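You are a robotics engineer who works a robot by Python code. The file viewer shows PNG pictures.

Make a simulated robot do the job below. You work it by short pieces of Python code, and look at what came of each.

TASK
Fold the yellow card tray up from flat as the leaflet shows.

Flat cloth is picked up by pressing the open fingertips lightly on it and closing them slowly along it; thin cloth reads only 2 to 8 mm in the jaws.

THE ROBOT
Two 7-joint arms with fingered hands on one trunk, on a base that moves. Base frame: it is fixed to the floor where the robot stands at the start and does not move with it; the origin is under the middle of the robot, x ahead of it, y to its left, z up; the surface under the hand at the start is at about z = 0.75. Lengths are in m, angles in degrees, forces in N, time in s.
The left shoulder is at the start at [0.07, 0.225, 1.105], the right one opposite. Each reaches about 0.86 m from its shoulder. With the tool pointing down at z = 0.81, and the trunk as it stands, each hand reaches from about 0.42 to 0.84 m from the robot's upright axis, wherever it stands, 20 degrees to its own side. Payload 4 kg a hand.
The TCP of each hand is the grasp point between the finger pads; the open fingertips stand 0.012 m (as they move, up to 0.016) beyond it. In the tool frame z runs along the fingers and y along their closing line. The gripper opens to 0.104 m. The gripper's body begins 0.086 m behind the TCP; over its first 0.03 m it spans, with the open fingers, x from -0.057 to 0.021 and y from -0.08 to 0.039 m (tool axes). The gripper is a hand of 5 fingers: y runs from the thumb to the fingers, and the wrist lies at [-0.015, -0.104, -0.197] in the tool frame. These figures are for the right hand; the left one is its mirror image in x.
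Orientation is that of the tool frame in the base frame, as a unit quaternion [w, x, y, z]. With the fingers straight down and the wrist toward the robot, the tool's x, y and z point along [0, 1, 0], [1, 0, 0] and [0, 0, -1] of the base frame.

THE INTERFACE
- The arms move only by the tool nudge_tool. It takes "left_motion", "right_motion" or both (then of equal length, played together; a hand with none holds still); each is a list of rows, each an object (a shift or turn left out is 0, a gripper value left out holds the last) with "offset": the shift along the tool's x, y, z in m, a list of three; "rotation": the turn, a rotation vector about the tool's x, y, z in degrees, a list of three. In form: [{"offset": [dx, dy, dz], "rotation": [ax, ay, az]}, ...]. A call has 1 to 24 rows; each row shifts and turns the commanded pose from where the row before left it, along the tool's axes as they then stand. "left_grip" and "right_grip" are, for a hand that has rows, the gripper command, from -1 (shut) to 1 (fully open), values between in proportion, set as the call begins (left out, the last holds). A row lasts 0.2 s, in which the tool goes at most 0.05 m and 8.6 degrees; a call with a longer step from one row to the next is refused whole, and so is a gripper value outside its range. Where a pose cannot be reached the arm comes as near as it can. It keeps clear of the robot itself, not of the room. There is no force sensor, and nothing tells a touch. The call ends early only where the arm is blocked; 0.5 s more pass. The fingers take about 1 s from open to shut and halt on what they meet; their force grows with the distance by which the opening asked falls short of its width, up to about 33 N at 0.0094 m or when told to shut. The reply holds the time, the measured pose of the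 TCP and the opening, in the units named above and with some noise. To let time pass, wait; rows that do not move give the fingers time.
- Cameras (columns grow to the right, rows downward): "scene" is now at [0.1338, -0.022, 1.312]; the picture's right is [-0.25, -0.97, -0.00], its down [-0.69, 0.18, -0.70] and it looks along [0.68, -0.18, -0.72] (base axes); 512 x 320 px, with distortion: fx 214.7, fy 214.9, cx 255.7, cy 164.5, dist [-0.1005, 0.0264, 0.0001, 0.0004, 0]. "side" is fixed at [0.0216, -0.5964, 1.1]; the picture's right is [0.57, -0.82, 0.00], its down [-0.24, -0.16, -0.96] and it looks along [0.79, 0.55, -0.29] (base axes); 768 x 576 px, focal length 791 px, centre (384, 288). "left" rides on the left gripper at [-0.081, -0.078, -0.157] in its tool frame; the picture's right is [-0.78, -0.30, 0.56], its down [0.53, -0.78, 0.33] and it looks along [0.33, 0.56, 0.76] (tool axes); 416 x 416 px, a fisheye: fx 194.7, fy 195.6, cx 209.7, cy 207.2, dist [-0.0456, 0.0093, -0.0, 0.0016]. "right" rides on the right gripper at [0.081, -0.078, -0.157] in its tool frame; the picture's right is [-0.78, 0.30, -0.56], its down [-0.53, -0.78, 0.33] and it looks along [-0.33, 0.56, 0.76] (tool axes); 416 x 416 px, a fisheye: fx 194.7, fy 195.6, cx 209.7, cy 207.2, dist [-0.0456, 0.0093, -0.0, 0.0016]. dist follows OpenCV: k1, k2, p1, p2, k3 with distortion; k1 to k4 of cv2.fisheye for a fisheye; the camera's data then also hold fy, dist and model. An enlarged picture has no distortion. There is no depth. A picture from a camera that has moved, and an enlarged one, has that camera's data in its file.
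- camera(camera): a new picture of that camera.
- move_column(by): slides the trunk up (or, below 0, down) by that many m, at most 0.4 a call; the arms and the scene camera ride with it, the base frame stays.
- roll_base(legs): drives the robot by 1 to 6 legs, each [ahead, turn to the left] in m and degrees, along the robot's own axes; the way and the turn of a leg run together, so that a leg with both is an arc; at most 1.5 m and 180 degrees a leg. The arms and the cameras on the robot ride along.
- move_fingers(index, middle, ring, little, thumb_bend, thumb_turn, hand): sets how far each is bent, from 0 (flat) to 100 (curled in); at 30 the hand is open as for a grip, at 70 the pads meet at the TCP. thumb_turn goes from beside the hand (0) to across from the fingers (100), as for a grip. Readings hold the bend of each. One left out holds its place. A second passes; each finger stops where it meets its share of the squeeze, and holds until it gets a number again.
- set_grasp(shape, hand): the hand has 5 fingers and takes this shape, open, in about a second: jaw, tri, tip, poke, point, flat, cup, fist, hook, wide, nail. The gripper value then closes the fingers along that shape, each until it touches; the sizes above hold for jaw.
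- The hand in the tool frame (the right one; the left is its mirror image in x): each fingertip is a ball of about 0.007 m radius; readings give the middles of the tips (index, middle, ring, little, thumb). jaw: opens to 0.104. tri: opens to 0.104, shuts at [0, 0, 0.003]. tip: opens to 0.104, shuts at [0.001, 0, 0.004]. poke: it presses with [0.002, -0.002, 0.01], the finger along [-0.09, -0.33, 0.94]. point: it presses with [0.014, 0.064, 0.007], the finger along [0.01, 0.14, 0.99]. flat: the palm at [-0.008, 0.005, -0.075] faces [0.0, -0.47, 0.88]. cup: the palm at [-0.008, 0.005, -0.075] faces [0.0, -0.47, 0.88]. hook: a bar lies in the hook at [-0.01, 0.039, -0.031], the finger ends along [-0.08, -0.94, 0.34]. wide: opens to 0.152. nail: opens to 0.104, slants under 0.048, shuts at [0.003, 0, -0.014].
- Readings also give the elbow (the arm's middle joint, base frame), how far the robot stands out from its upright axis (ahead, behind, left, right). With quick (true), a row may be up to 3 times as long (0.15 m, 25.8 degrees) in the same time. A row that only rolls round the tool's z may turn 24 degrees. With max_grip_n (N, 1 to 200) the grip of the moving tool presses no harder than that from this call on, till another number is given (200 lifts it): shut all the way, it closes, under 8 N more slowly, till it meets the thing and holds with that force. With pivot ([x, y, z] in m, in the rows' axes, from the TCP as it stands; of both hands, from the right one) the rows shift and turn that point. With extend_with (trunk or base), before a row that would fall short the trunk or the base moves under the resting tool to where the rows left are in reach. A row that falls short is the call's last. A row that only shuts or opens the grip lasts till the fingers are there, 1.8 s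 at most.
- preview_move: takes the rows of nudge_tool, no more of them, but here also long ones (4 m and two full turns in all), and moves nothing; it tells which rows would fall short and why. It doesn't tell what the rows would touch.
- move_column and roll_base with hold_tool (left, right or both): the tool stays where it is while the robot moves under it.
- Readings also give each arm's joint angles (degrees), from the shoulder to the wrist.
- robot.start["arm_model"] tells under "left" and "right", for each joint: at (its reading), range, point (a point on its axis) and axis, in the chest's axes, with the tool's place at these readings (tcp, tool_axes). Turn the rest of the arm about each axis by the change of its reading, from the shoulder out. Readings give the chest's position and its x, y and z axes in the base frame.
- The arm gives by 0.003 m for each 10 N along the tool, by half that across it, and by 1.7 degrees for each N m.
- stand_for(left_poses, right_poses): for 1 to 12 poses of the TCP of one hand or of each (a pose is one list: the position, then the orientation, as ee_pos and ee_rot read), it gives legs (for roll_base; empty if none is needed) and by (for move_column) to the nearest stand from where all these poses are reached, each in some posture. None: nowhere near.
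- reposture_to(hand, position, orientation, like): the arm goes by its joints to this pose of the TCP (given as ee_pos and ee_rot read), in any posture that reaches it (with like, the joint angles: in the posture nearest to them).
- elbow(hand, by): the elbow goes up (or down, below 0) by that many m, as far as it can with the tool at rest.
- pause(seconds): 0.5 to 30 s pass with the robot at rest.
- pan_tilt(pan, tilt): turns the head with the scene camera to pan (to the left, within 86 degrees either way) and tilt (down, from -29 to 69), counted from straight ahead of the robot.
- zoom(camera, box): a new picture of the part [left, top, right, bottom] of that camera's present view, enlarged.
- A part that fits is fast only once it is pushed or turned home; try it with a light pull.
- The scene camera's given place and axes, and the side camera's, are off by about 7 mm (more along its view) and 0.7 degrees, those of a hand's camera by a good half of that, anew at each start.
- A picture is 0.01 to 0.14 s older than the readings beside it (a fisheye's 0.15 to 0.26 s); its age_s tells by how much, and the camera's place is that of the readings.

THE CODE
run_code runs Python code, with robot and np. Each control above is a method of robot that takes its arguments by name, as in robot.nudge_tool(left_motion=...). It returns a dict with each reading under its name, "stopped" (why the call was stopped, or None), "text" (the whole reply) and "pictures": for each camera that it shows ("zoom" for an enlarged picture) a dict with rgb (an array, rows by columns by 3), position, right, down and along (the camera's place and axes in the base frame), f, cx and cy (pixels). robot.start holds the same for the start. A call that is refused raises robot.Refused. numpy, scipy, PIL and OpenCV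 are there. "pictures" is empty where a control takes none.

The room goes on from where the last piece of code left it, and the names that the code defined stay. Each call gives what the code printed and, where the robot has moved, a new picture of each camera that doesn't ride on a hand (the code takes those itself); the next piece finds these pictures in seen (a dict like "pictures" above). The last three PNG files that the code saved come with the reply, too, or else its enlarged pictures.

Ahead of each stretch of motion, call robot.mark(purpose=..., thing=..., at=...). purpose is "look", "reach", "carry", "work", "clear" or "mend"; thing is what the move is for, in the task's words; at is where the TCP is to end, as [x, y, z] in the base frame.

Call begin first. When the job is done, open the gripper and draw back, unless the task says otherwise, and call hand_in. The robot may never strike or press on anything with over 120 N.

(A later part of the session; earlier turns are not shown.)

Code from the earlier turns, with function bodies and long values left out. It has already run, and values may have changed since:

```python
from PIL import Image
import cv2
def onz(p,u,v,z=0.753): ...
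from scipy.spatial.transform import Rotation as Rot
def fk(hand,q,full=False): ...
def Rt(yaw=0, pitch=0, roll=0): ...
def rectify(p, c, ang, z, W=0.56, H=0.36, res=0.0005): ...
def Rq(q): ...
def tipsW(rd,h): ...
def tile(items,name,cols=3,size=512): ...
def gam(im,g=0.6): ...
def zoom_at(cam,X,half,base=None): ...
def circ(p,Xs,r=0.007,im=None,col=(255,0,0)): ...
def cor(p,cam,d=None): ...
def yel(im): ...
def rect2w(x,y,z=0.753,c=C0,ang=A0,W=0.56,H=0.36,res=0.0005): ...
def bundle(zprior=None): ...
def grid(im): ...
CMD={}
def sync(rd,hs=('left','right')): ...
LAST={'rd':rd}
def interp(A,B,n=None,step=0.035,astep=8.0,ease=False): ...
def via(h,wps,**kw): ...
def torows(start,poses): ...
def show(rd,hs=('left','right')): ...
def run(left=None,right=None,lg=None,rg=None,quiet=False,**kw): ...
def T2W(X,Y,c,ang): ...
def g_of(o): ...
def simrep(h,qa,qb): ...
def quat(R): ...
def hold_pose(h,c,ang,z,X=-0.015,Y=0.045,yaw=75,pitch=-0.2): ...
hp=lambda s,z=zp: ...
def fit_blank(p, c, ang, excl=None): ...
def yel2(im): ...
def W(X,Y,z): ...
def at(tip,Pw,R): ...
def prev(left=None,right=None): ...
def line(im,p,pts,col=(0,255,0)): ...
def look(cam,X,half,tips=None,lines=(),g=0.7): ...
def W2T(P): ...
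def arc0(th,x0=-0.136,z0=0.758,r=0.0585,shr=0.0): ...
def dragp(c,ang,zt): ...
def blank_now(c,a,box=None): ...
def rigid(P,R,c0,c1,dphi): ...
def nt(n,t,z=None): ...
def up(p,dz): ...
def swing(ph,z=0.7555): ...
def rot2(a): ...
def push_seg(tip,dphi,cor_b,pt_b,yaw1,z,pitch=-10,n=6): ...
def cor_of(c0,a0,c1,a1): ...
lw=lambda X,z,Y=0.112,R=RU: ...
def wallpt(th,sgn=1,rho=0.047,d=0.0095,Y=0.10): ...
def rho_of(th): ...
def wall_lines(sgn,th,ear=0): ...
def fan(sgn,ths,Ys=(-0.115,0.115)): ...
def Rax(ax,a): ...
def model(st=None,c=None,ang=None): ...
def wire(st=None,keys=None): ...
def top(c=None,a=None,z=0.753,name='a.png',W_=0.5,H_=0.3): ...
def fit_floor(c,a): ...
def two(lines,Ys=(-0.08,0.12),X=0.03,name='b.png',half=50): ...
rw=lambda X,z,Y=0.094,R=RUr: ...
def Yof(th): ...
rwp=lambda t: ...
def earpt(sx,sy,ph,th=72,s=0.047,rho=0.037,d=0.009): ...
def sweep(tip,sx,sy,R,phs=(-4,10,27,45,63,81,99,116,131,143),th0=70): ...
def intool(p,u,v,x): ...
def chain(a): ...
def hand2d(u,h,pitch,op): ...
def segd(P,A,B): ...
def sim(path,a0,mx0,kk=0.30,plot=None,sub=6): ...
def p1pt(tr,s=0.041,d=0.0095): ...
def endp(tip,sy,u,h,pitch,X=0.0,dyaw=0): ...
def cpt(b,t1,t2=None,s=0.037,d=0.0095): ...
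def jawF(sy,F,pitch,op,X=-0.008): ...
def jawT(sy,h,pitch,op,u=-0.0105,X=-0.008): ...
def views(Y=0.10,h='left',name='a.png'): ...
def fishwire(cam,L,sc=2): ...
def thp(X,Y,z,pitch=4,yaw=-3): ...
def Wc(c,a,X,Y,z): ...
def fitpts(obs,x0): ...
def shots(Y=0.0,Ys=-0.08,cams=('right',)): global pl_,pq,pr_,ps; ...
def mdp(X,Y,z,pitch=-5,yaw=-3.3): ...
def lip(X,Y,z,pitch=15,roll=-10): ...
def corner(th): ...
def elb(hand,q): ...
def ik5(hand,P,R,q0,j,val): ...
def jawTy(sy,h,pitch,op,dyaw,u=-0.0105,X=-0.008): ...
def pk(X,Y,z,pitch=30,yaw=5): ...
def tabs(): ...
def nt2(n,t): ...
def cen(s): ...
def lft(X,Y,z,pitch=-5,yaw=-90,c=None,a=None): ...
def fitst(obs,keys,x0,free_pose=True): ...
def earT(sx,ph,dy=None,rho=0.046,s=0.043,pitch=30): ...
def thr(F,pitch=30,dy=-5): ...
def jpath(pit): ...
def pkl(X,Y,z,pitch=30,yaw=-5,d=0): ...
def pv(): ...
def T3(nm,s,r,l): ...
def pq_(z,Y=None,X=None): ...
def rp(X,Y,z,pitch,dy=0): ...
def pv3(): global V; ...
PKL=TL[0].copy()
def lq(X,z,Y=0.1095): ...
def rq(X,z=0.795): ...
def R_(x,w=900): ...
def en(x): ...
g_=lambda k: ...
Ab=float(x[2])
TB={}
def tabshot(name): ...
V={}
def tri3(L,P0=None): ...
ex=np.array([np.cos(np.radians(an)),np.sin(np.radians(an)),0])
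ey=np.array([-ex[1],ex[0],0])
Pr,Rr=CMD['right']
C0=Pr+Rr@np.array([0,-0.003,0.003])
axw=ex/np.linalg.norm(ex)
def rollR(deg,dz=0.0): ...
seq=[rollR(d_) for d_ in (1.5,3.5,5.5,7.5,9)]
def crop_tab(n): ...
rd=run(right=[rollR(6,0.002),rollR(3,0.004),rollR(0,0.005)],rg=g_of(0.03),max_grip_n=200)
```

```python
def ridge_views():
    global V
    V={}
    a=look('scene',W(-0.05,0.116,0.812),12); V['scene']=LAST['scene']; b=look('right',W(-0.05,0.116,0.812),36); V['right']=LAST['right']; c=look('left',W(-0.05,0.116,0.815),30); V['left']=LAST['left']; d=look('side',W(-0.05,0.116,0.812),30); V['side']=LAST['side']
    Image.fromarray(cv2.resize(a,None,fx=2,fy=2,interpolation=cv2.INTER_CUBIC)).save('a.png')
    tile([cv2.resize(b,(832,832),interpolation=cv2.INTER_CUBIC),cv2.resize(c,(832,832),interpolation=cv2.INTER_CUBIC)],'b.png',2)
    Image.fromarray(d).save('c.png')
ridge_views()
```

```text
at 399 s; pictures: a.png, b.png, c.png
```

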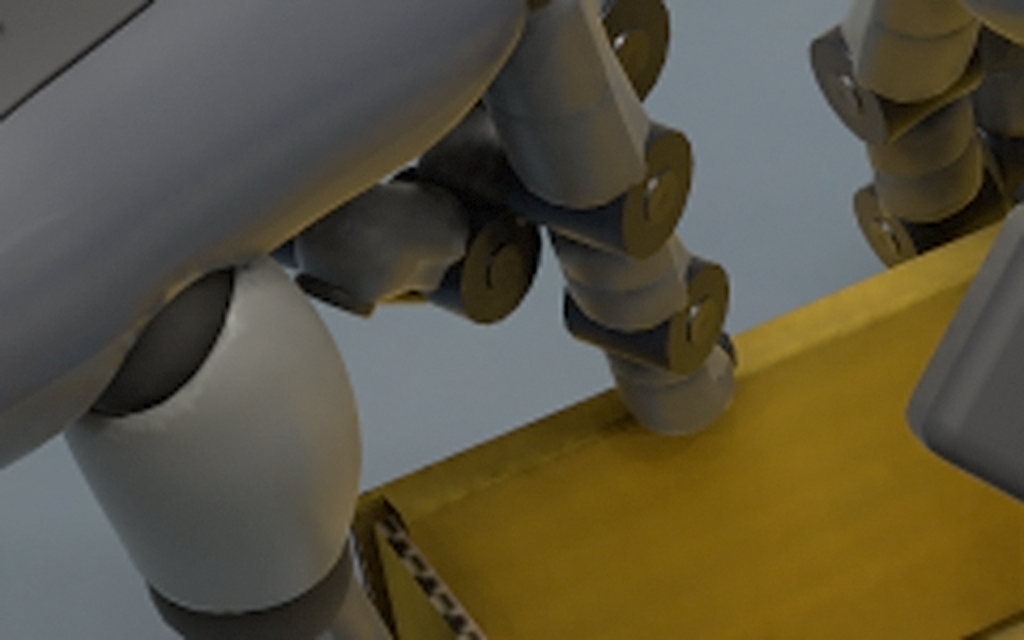

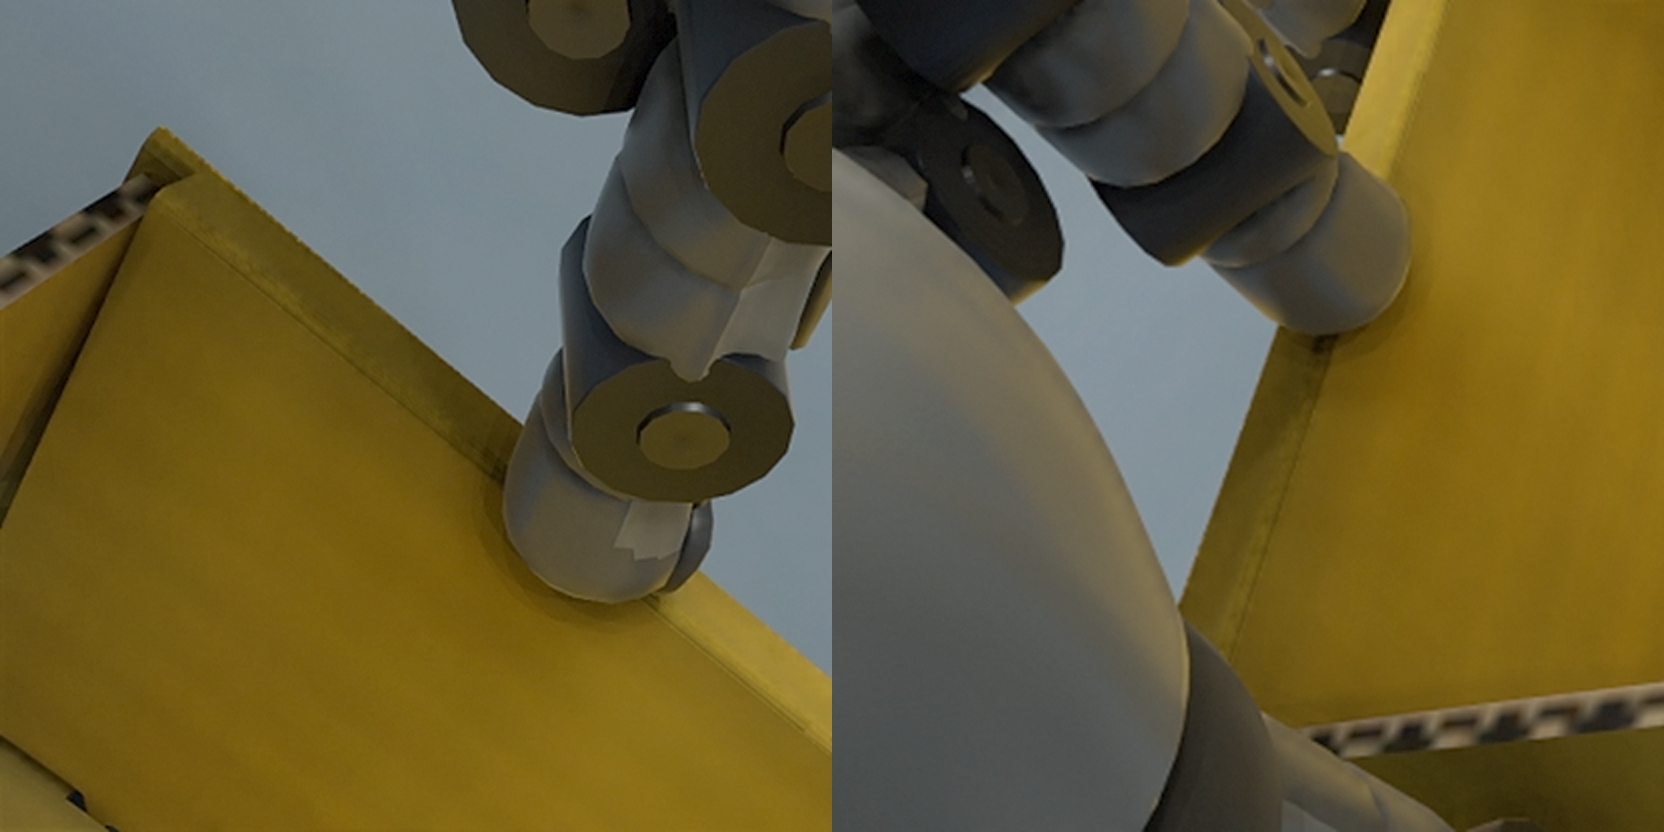

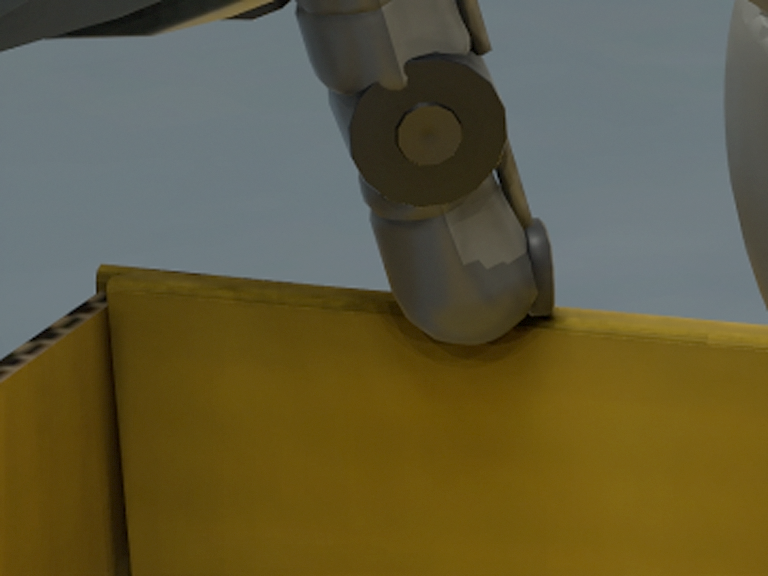

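```python
f_,r2=tri3([(V['scene'],(339.5,189)),(V['right'],(297.5,256)),(V['left'],(247.5,126)),(V['side'],(469,274))])
e,r1_=tri3([(V['scene'],(202,257)),(V['right'],(78,99)),(V['side'],(109,286))])
eo,r3=tri3([(V['scene'],(179,248.5)),(V['right'],(80,64)),(V['side'],(101,266))])
print('edge',W2T(e).round(4),r1_,'outer',W2T(eo).round(4),r3,'tip',W2T(f_).round(4),r2)
dirs=[]
for cam,a_,b_ in (('scene',(202,257),(450,150)),('right',(78,99),(416,368)),('left',((1226-832)/2,640/2),((1440-832)/2,0))):
    A=np.ravel(onz(V[cam],*a_,e[2]));B=np.ravel(onz(V[cam],*b_,e[2])); d=B-A; dirs.append(np.degrees(np.arctan2(d[1],d[0]))); print(cam,dirs[-1]-Ab,np.linalg.norm(d),W2T(A).round(4))
an=np.mean(dirs); ex=np.array([np.cos(np.radians(an)),np.sin(np.radians(an)),0]); ey=np.array([-ex[1],ex[0],0])
print('tip rel edge: along',(f_-e)@ex,'out',(f_-e)@ey,'up',f_[2]-e[2]); print('outer rel edge',(eo-e)@ex,(eo-e)@ey,eo[2]-e[2])
Pl,Rl=CMD['left']; print('unloaded ball rel. present ball', ((Pl+Rl@PKL)-tipsW(LAST['rd'],'left')[0])@np.c_[ex,ey,[0,0,1]])
```

```text
edge [[-0.072   0.1229  0.8123]] [ 0.2  1.1  0.8 -0.5 -0.1 -0.1] outer [[-0.0747  0.1291  0.8124]] [-0.1  1.1  0.8 -0.1 -0.1 -0.4] tip [[-0.0361  0.117   0.8165]] [-0.3  1.1  1.  -0.4 -0.2 -0.5 -0.2  0.5]
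scene -7.154921178702587 0.0674955983740458 [[-0.0712  0.1243  0.8123]]
right -6.464959383149186 0.06009017052554326 [[-0.0722  0.1216  0.8123]]
left -6.990148984820188 0.06249404633382665 [[-0.0675  0.122   0.8123]]
tip rel edge: along 0.036262947241565494 out -0.0015365936123886957 up 0.0041700239894770785
outer rel edge -0.003489670808041931 0.005846136908661462 0.00010897771417817115
unloaded ball rel. present ball [-0.002 -0.    -0.012]
at 399 s; pictures: none, as the robot has not moved
```

```python
Pl,Rl=CMD['left']
pp=[(Pl+ey*0.0005+[0,0,-0.0025],Rl),(Pl+ey*0.001+[0,0,-0.0048],Rl)]
robot.mark(purpose='work',thing='top of the first inner wall, tabs home into their slots',at=[float(v) for v in pp[-1][0]])
rd=run(left=pp+[pp[-1]])
print(np.round(W2T(tipsW(rd,'left'))[[0,4]],4))
tabshot('p70')
Image.fromarray(en(cv2.resize(np.vstack([crop_tab(n) for n in ('free','open','p70')]),None,fx=3,fy=3,interpolation=cv2.INTER_CUBIC))).save('c.png')
```

```text
left pos [0.6634 0.0012 0.8168] err mm [-1.  -0.6 15.7] rot err [-1.2 -0.7  0.1] open 0.0459 bend [65.0, 93.0, 95.0, 96.0, 35.0, 97.0]
   q [48.1, 51.9, -61.0, 93.0, 46.9, -20.4, 20.5] tips [[-0.0007, 0.007, 0.0038], [0.0085, -0.0034, -0.0469], [0.0252, -0.0069, -0.0547], [0.0378, -0.0077, -0.062], [-0.0022, -0.0539, 0.0025]]
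t 399.8 stopped None
[[-0.0348  0.1144  0.8169]
 [-0.0864  0.0995  0.7882]]
at 400 s; pictures: scene, side, a.png, b.png, c.png
```

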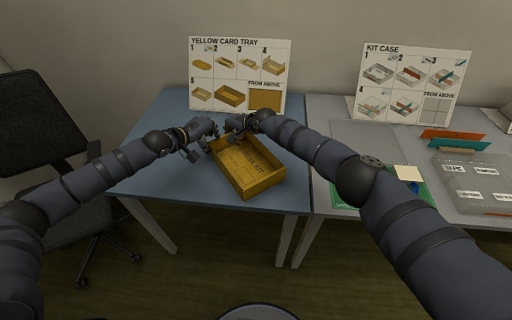

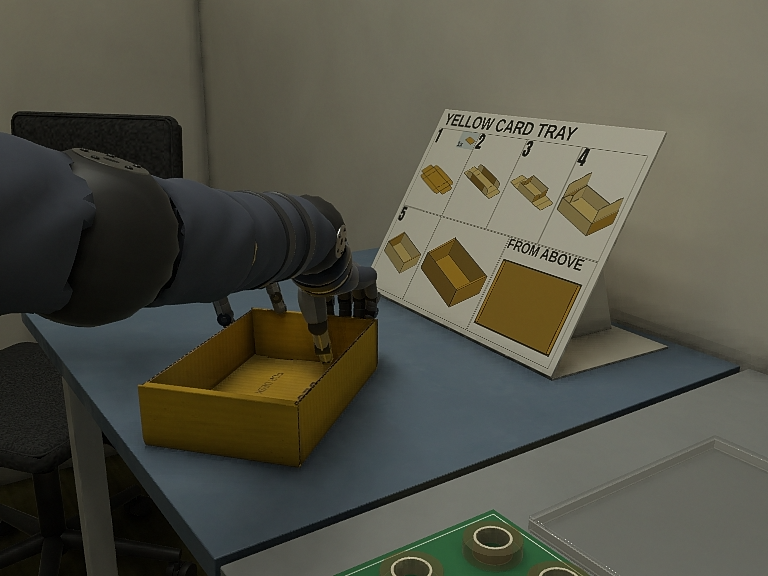

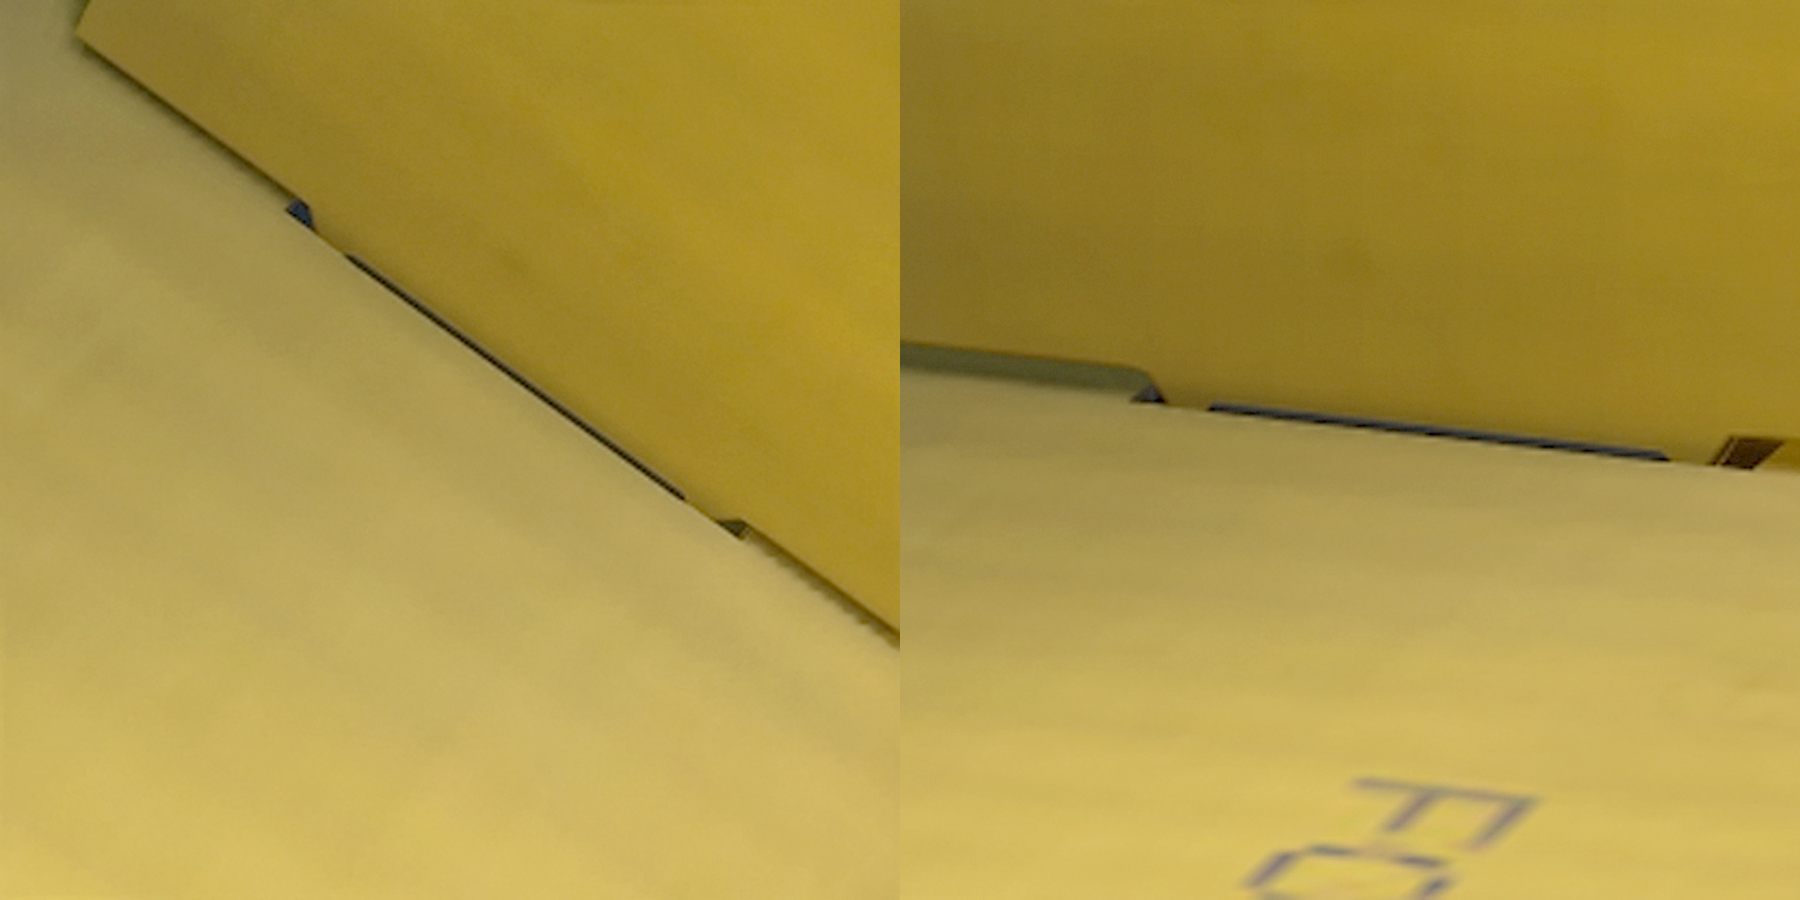

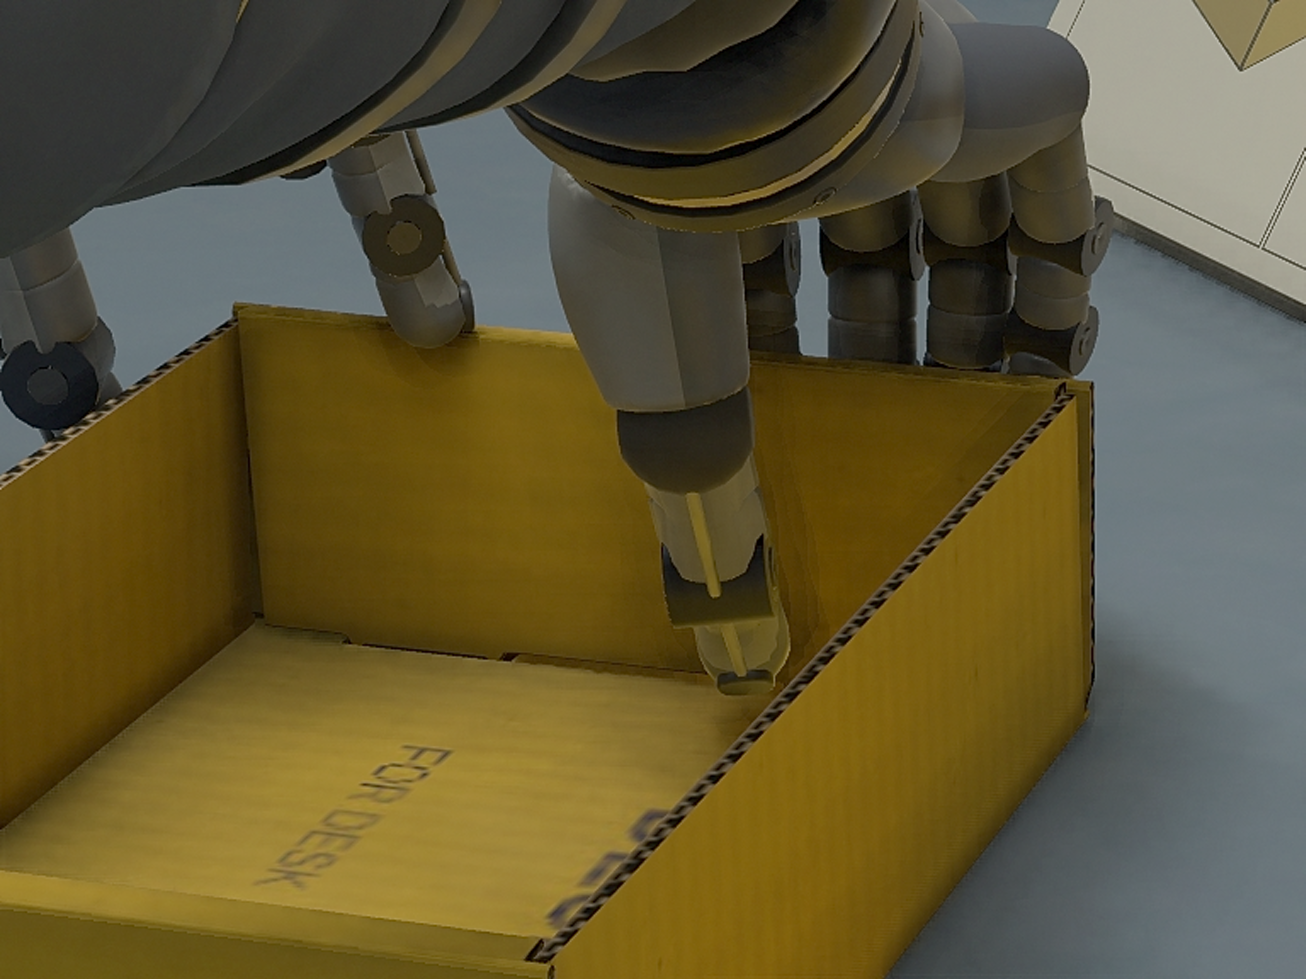

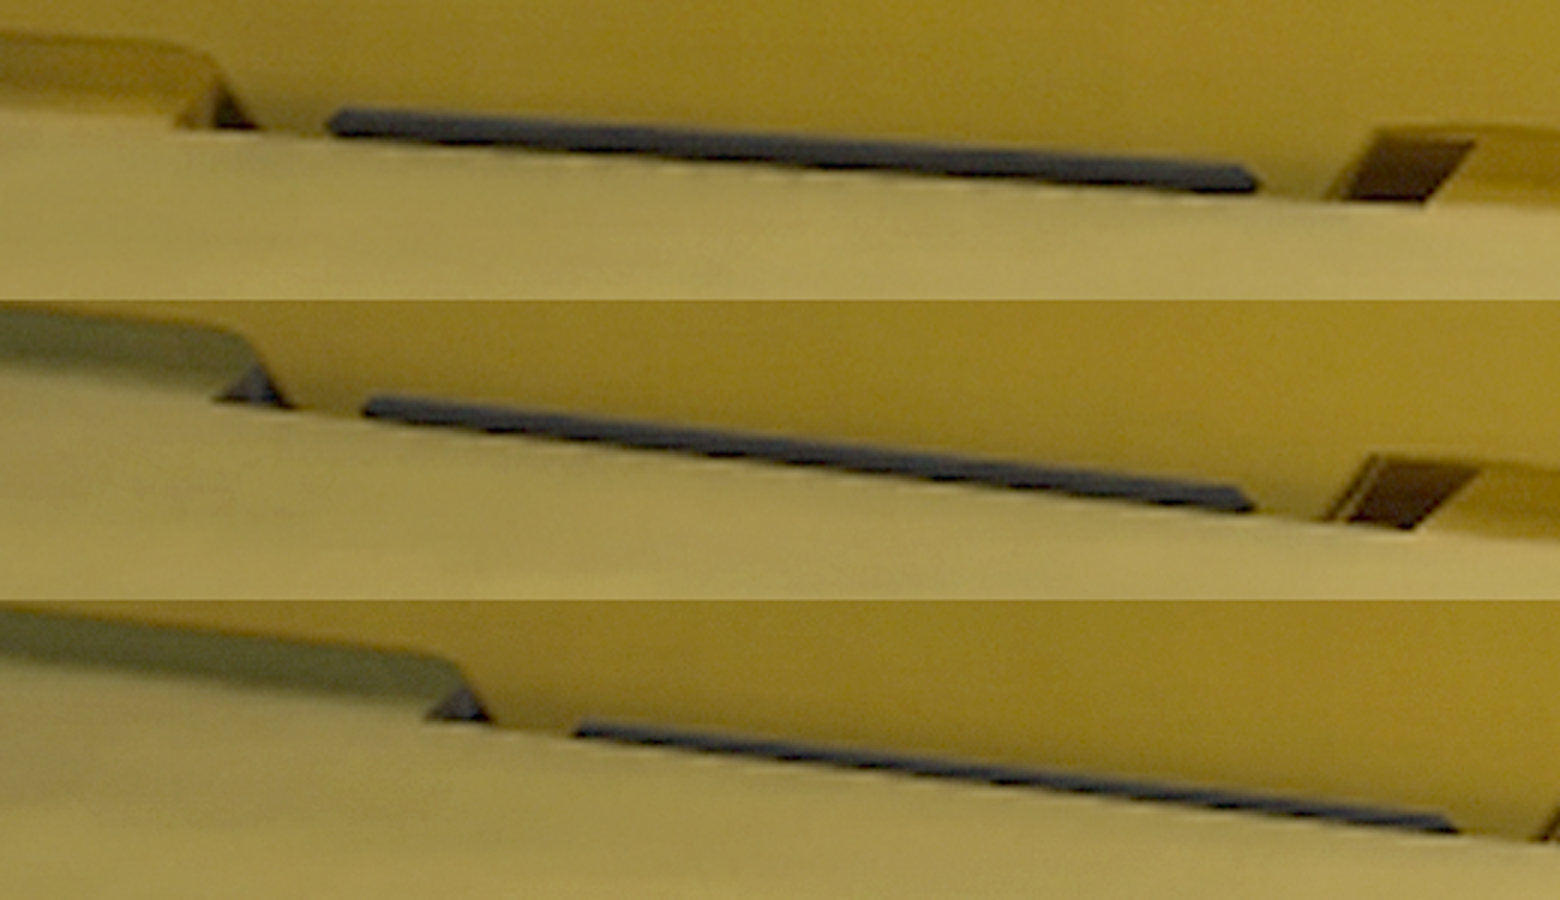

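```python
rd=robot.pause(seconds=2); LAST['rd']=rd; show(rd,['left'])
print(np.round(W2T(tipsW(rd,'left'))[[0,4]],4))
tabshot('p70b')
def crop_tab(n,cx=None):
    a=TB[n][1].astype(float); g=cv2.GaussianBlur(a[...,0],(0,0),2.0)[200:380]
    yy,xx=np.unravel_index(np.argmin(g[:,430:760]),g[:,430:760].shape); cx,cy=xx+430,yy+200
    M=np.float32([[1,0,460-cx],[0,1,62-cy]]); return cv2.warpAffine(TB[n][1],M,(520,100),flags=cv2.INTER_CUBIC)
Image.fromarray(en(cv2.resize(np.vstack([TB[n][1][225:325,150:670] for n in ('open','p70','p70b')]),None,fx=3,fy=3,interpolation=cv2.INTER_CUBIC))).save('c.png')
```

```text
left pos [0.6633 0.0014 0.8168] err mm [-1.1 -0.4 15.7] rot err [-1.2 -0.8 -0. ] open 0.0466 bend [65.0, 93.0, 95.0, 96.0, 35.0, 97.0]
   q [48.0, 52.0, -61.0, 93.0, 46.9, -20.4, 20.5] tips [[-0.0007, 0.007, 0.0038], [0.0085, -0.0034, -0.0469], [0.0252, -0.0069, -0.0547], [0.0378, -0.0077, -0.062], [-0.0022, -0.0539, 0.0025]]
t 401.8 stopped None
[[-0.035   0.1144  0.8169]
 [-0.0866  0.0996  0.7881]]
at 402 s; pictures: scene, side, a.png, b.png, c.png
```

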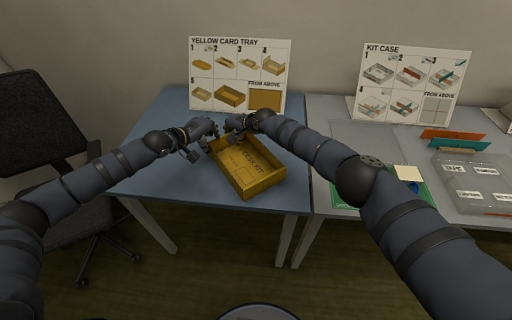

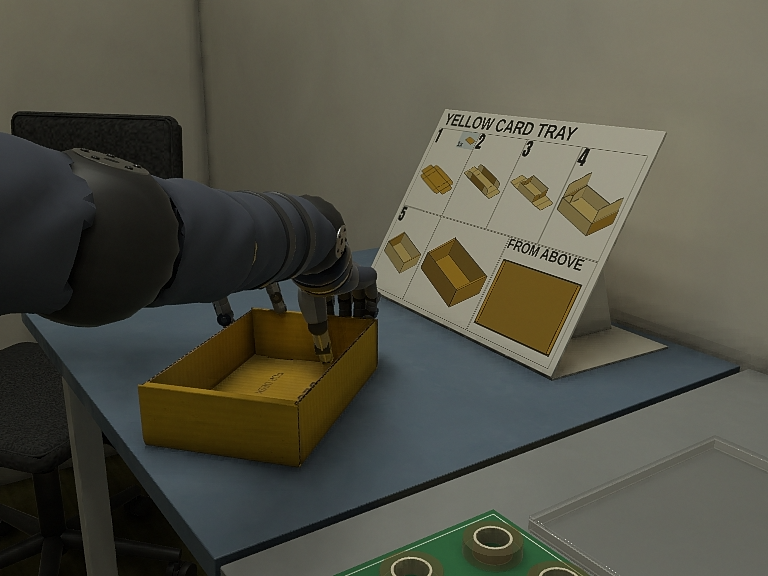

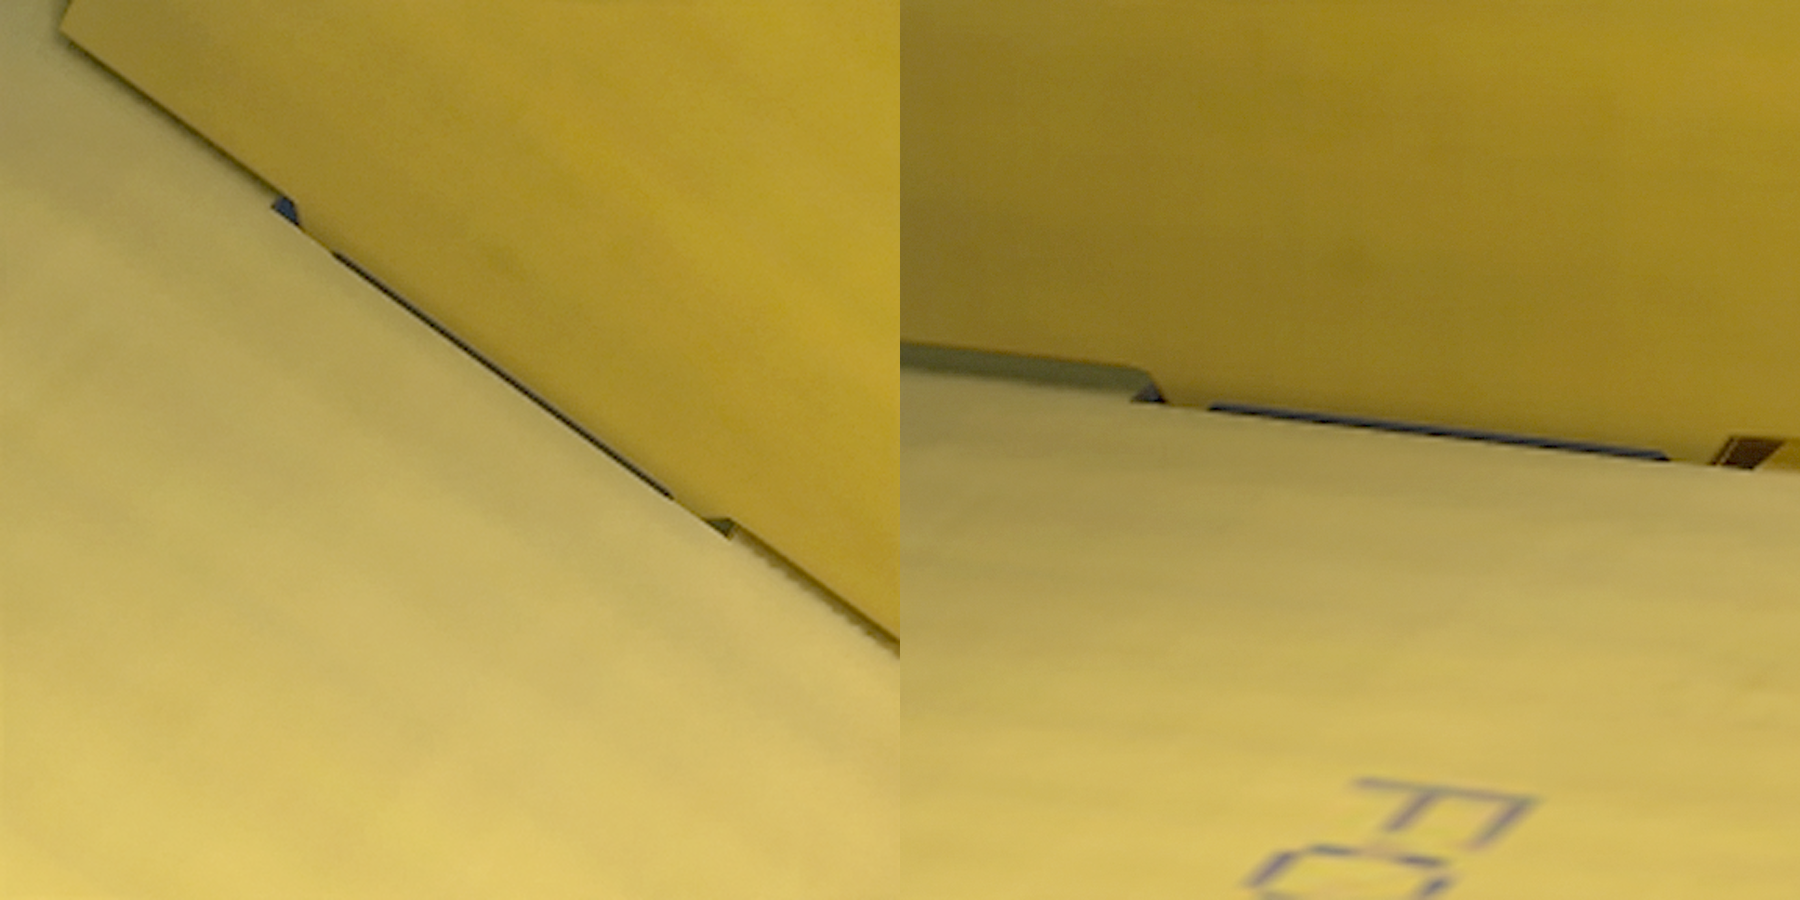

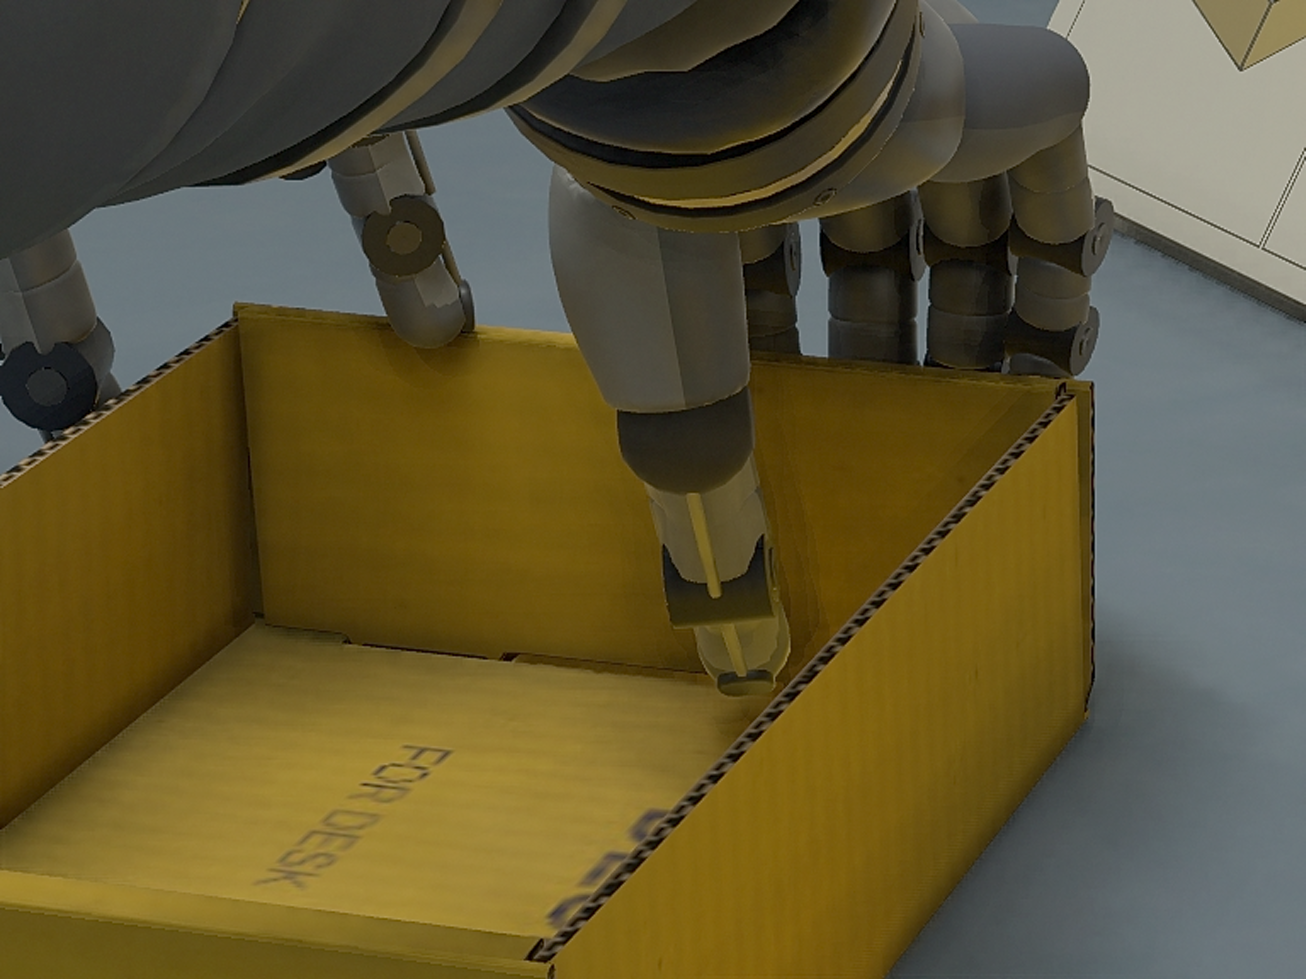

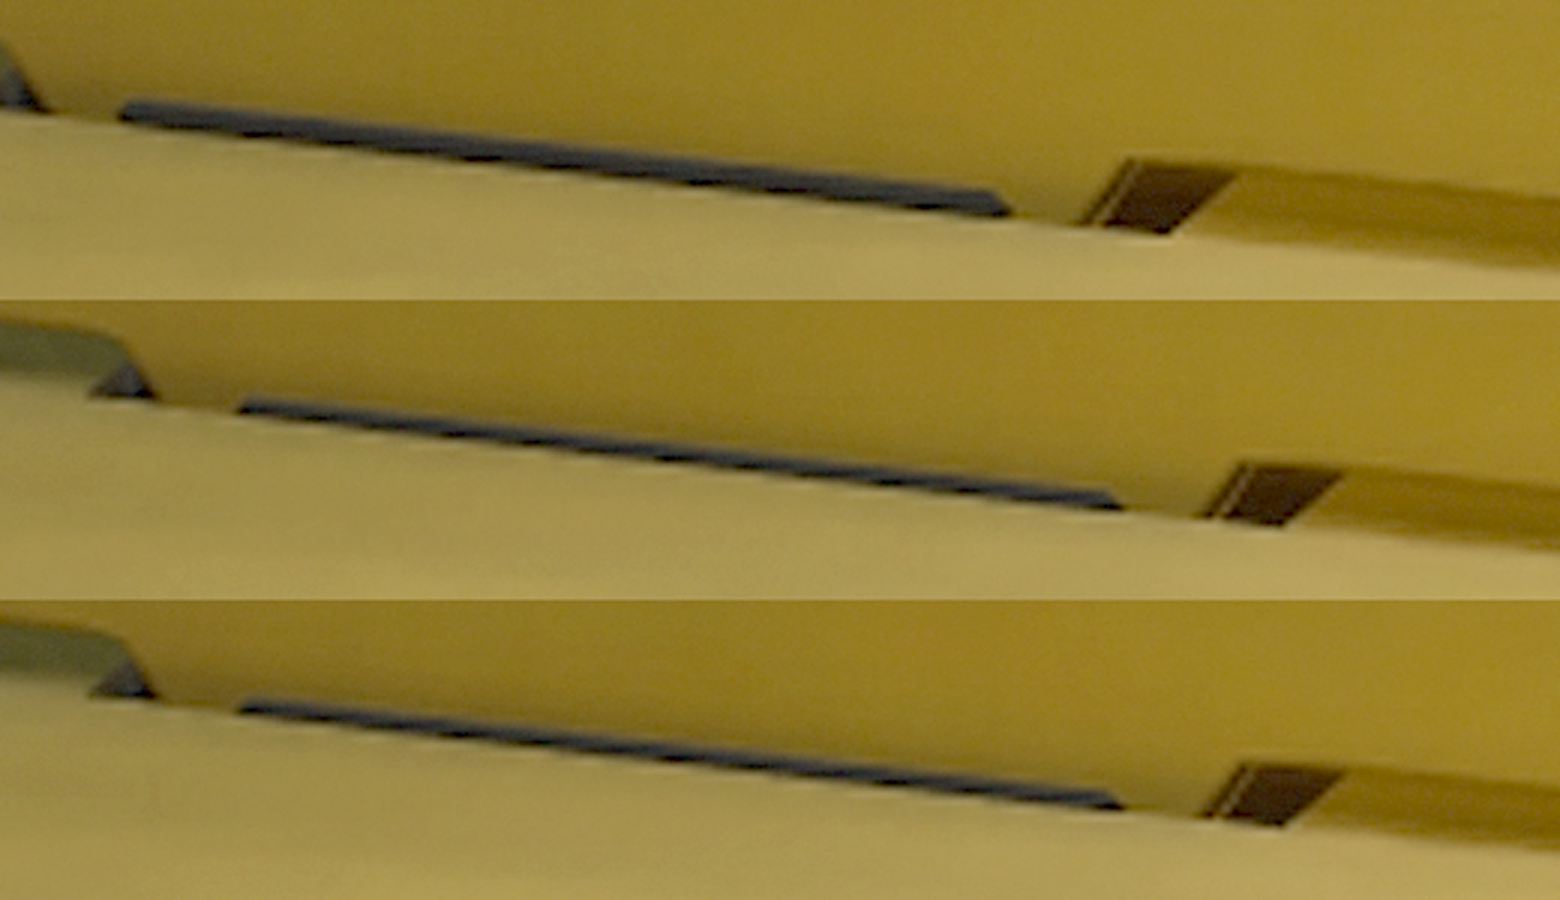

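```python
def depth(n):
    # height of the inner wall's lower edge over the floor's slot edge, side view, right shoulder of the tab
    return None
robot.mark(purpose='work',thing='first inner wall, tabs worked home into their slots',at=[float(v) for v in CMD['right'][0]])
cr=CMD['right']
for k in range(3):
    rd=run(right=[cr]*(3 if k==0 else 2),rg=-1,max_grip_n=25,quiet=True); o1=rd['right_gripper_opening'] if 'right_gripper_opening' in rd else None
    show(rd,['right'])
    rd=run(right=[cr]*2,rg=g_of(0.014),quiet=True); show(rd,['right'])
show(rd,['left'])
tabshot('c3')
Image.fromarray(en(cv2.resize(np.vstack([TB[n][1][225:325,150:670] for n in ('open','p70b','c3')]),None,fx=3,fy=3,interpolation=cv2.INTER_CUBIC))).save('c.png')
```

```text
right pos [ 0.693  -0.0598  0.7765] err mm [-1.7  0.1  0.6] rot err [-0.3  0.1  0.1] open 0.0041 bend [70.0, 70.0, 71.0, 71.0, 66.0, 100.0]
   q [71.0, -10.1, -83.3, 30.7, 81.2, -27.8, -12.1] tips [[0.0026, 0.0083, 0.0028], [-0.012, 0.0054, 0.0027], [-0.0275, 0.005, 0.0006], [-0.0428, 0.0052, -0.0124], [-0.0002, -0.0113, 0.002]]
t 404.4 stopped None
right pos [ 0.6944 -0.059   0.7764] err mm [-0.3  0.9  0.5] rot err [-0.2 -0.2 -0.1] open 0.0157 bend [67.0, 66.0, 67.0, 68.0, 62.0, 100.0]
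   q [70.9, -9.9, -83.7, 31.2, 80.5, -27.4, -10.8] tips [[0.0026, 0.012, 0.0025], [-0.0115, 0.0129, 0.0032], [-0.0282, 0.0113, -0.0005], [-0.0429, 0.0123, -0.0121], [-0.0004, -0.0162, 0.0022]]
t 406.4 stopped None
right pos [ 0.6947 -0.0606  0.7762] err mm [ 0.  -0.7  0.3] rot err [-0.6 -0.2 -0.2] open 0.003 bend [68.0, 70.0, 71.0, 71.0, 68.0, 100.0]
   q [71.0, -9.9, -83.6, 31.1, 80.5, -27.5, -11.1] tips [[0.009, 0.0088, 0.0045], [-0.0106, 0.0066, 0.0029], [-0.0263, 0.0048, -0.001], [-0.0418, 0.0051, -0.0116], [0.0014, -0.0108, 0.0026]]
t 407.5 stopped None
right pos [ 0.6936 -0.0596  0.7768] err mm [-1.1  0.3  0.9] rot err [-0.3 -0.1 -0.2] open 0.0158 bend [64.0, 65.0, 64.0, 64.0, 64.0, 100.0]
   q [70.9, -9.9, -83.7, 31.2, 80.4, -27.4, -10.8] tips [[0.0068, 0.0134, 0.0037], [-0.0107, 0.0138, 0.0037], [-0.028, 0.0149, 0.0013], [-0.0434, 0.0179, -0.0121], [0.0005, -0.0152, 0.0036]]
t 408.9 stopped None
right pos [ 0.6943 -0.0601  0.7765] err mm [-0.4 -0.2  0.6] rot err [-0.5 -0.1 -0. ] open 0.0053 bend [69.0, 70.0, 71.0, 71.0, 66.0, 100.0]
   q [70.9, -10.0, -83.5, 31.0, 80.6, -27.5, -11.3] tips [[0.009, 0.0094, 0.0044], [-0.0103, 0.0065, 0.0036], [-0.0271, 0.0053, -0.0007], [-0.0431, 0.0047, -0.0118], [0.0011, -0.0111, 0.0026]]
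t 410.0 stopped None
right pos [ 0.6943 -0.0598  0.7766] err mm [-0.4  0.1  0.7] rot err [-0.3 -0.1 -0. ] open 0.0165 bend [65.0, 65.0, 64.0, 64.0, 63.0, 100.0]
   q [70.9, -9.9, -83.5, 31.1, 80.5, -27.4, -11.1] tips [[0.0069, 0.0142, 0.0042], [-0.0107, 0.0138, 0.0033], [-0.0273, 0.0154, 0.0007], [-0.0417, 0.0173, -0.0122], [0.0008, -0.015, 0.002]]
t 411.6 stopped None
left pos [0.6639 0.0024 0.817 ] err mm [-0.5  0.6 15.9] rot err [-1.  -0.7  0.1] open 0.0481 bend [63.0, 93.0, 95.0, 96.0, 35.0, 97.0]
   q [47.9, 51.9, -60.9, 93.0, 46.7, -20.4, 20.5] tips [[-0.0009, 0.0092, 0.0053], [0.0085, -0.0034, -0.0469], [0.0252, -0.0069, -0.0547], [0.0378, -0.0077, -0.062], [-0.0022, -0.0539, 0.0025]]
t 411.6 stopped None
at 412 s; pictures: scene, side, a.png, b.png, c.png
```

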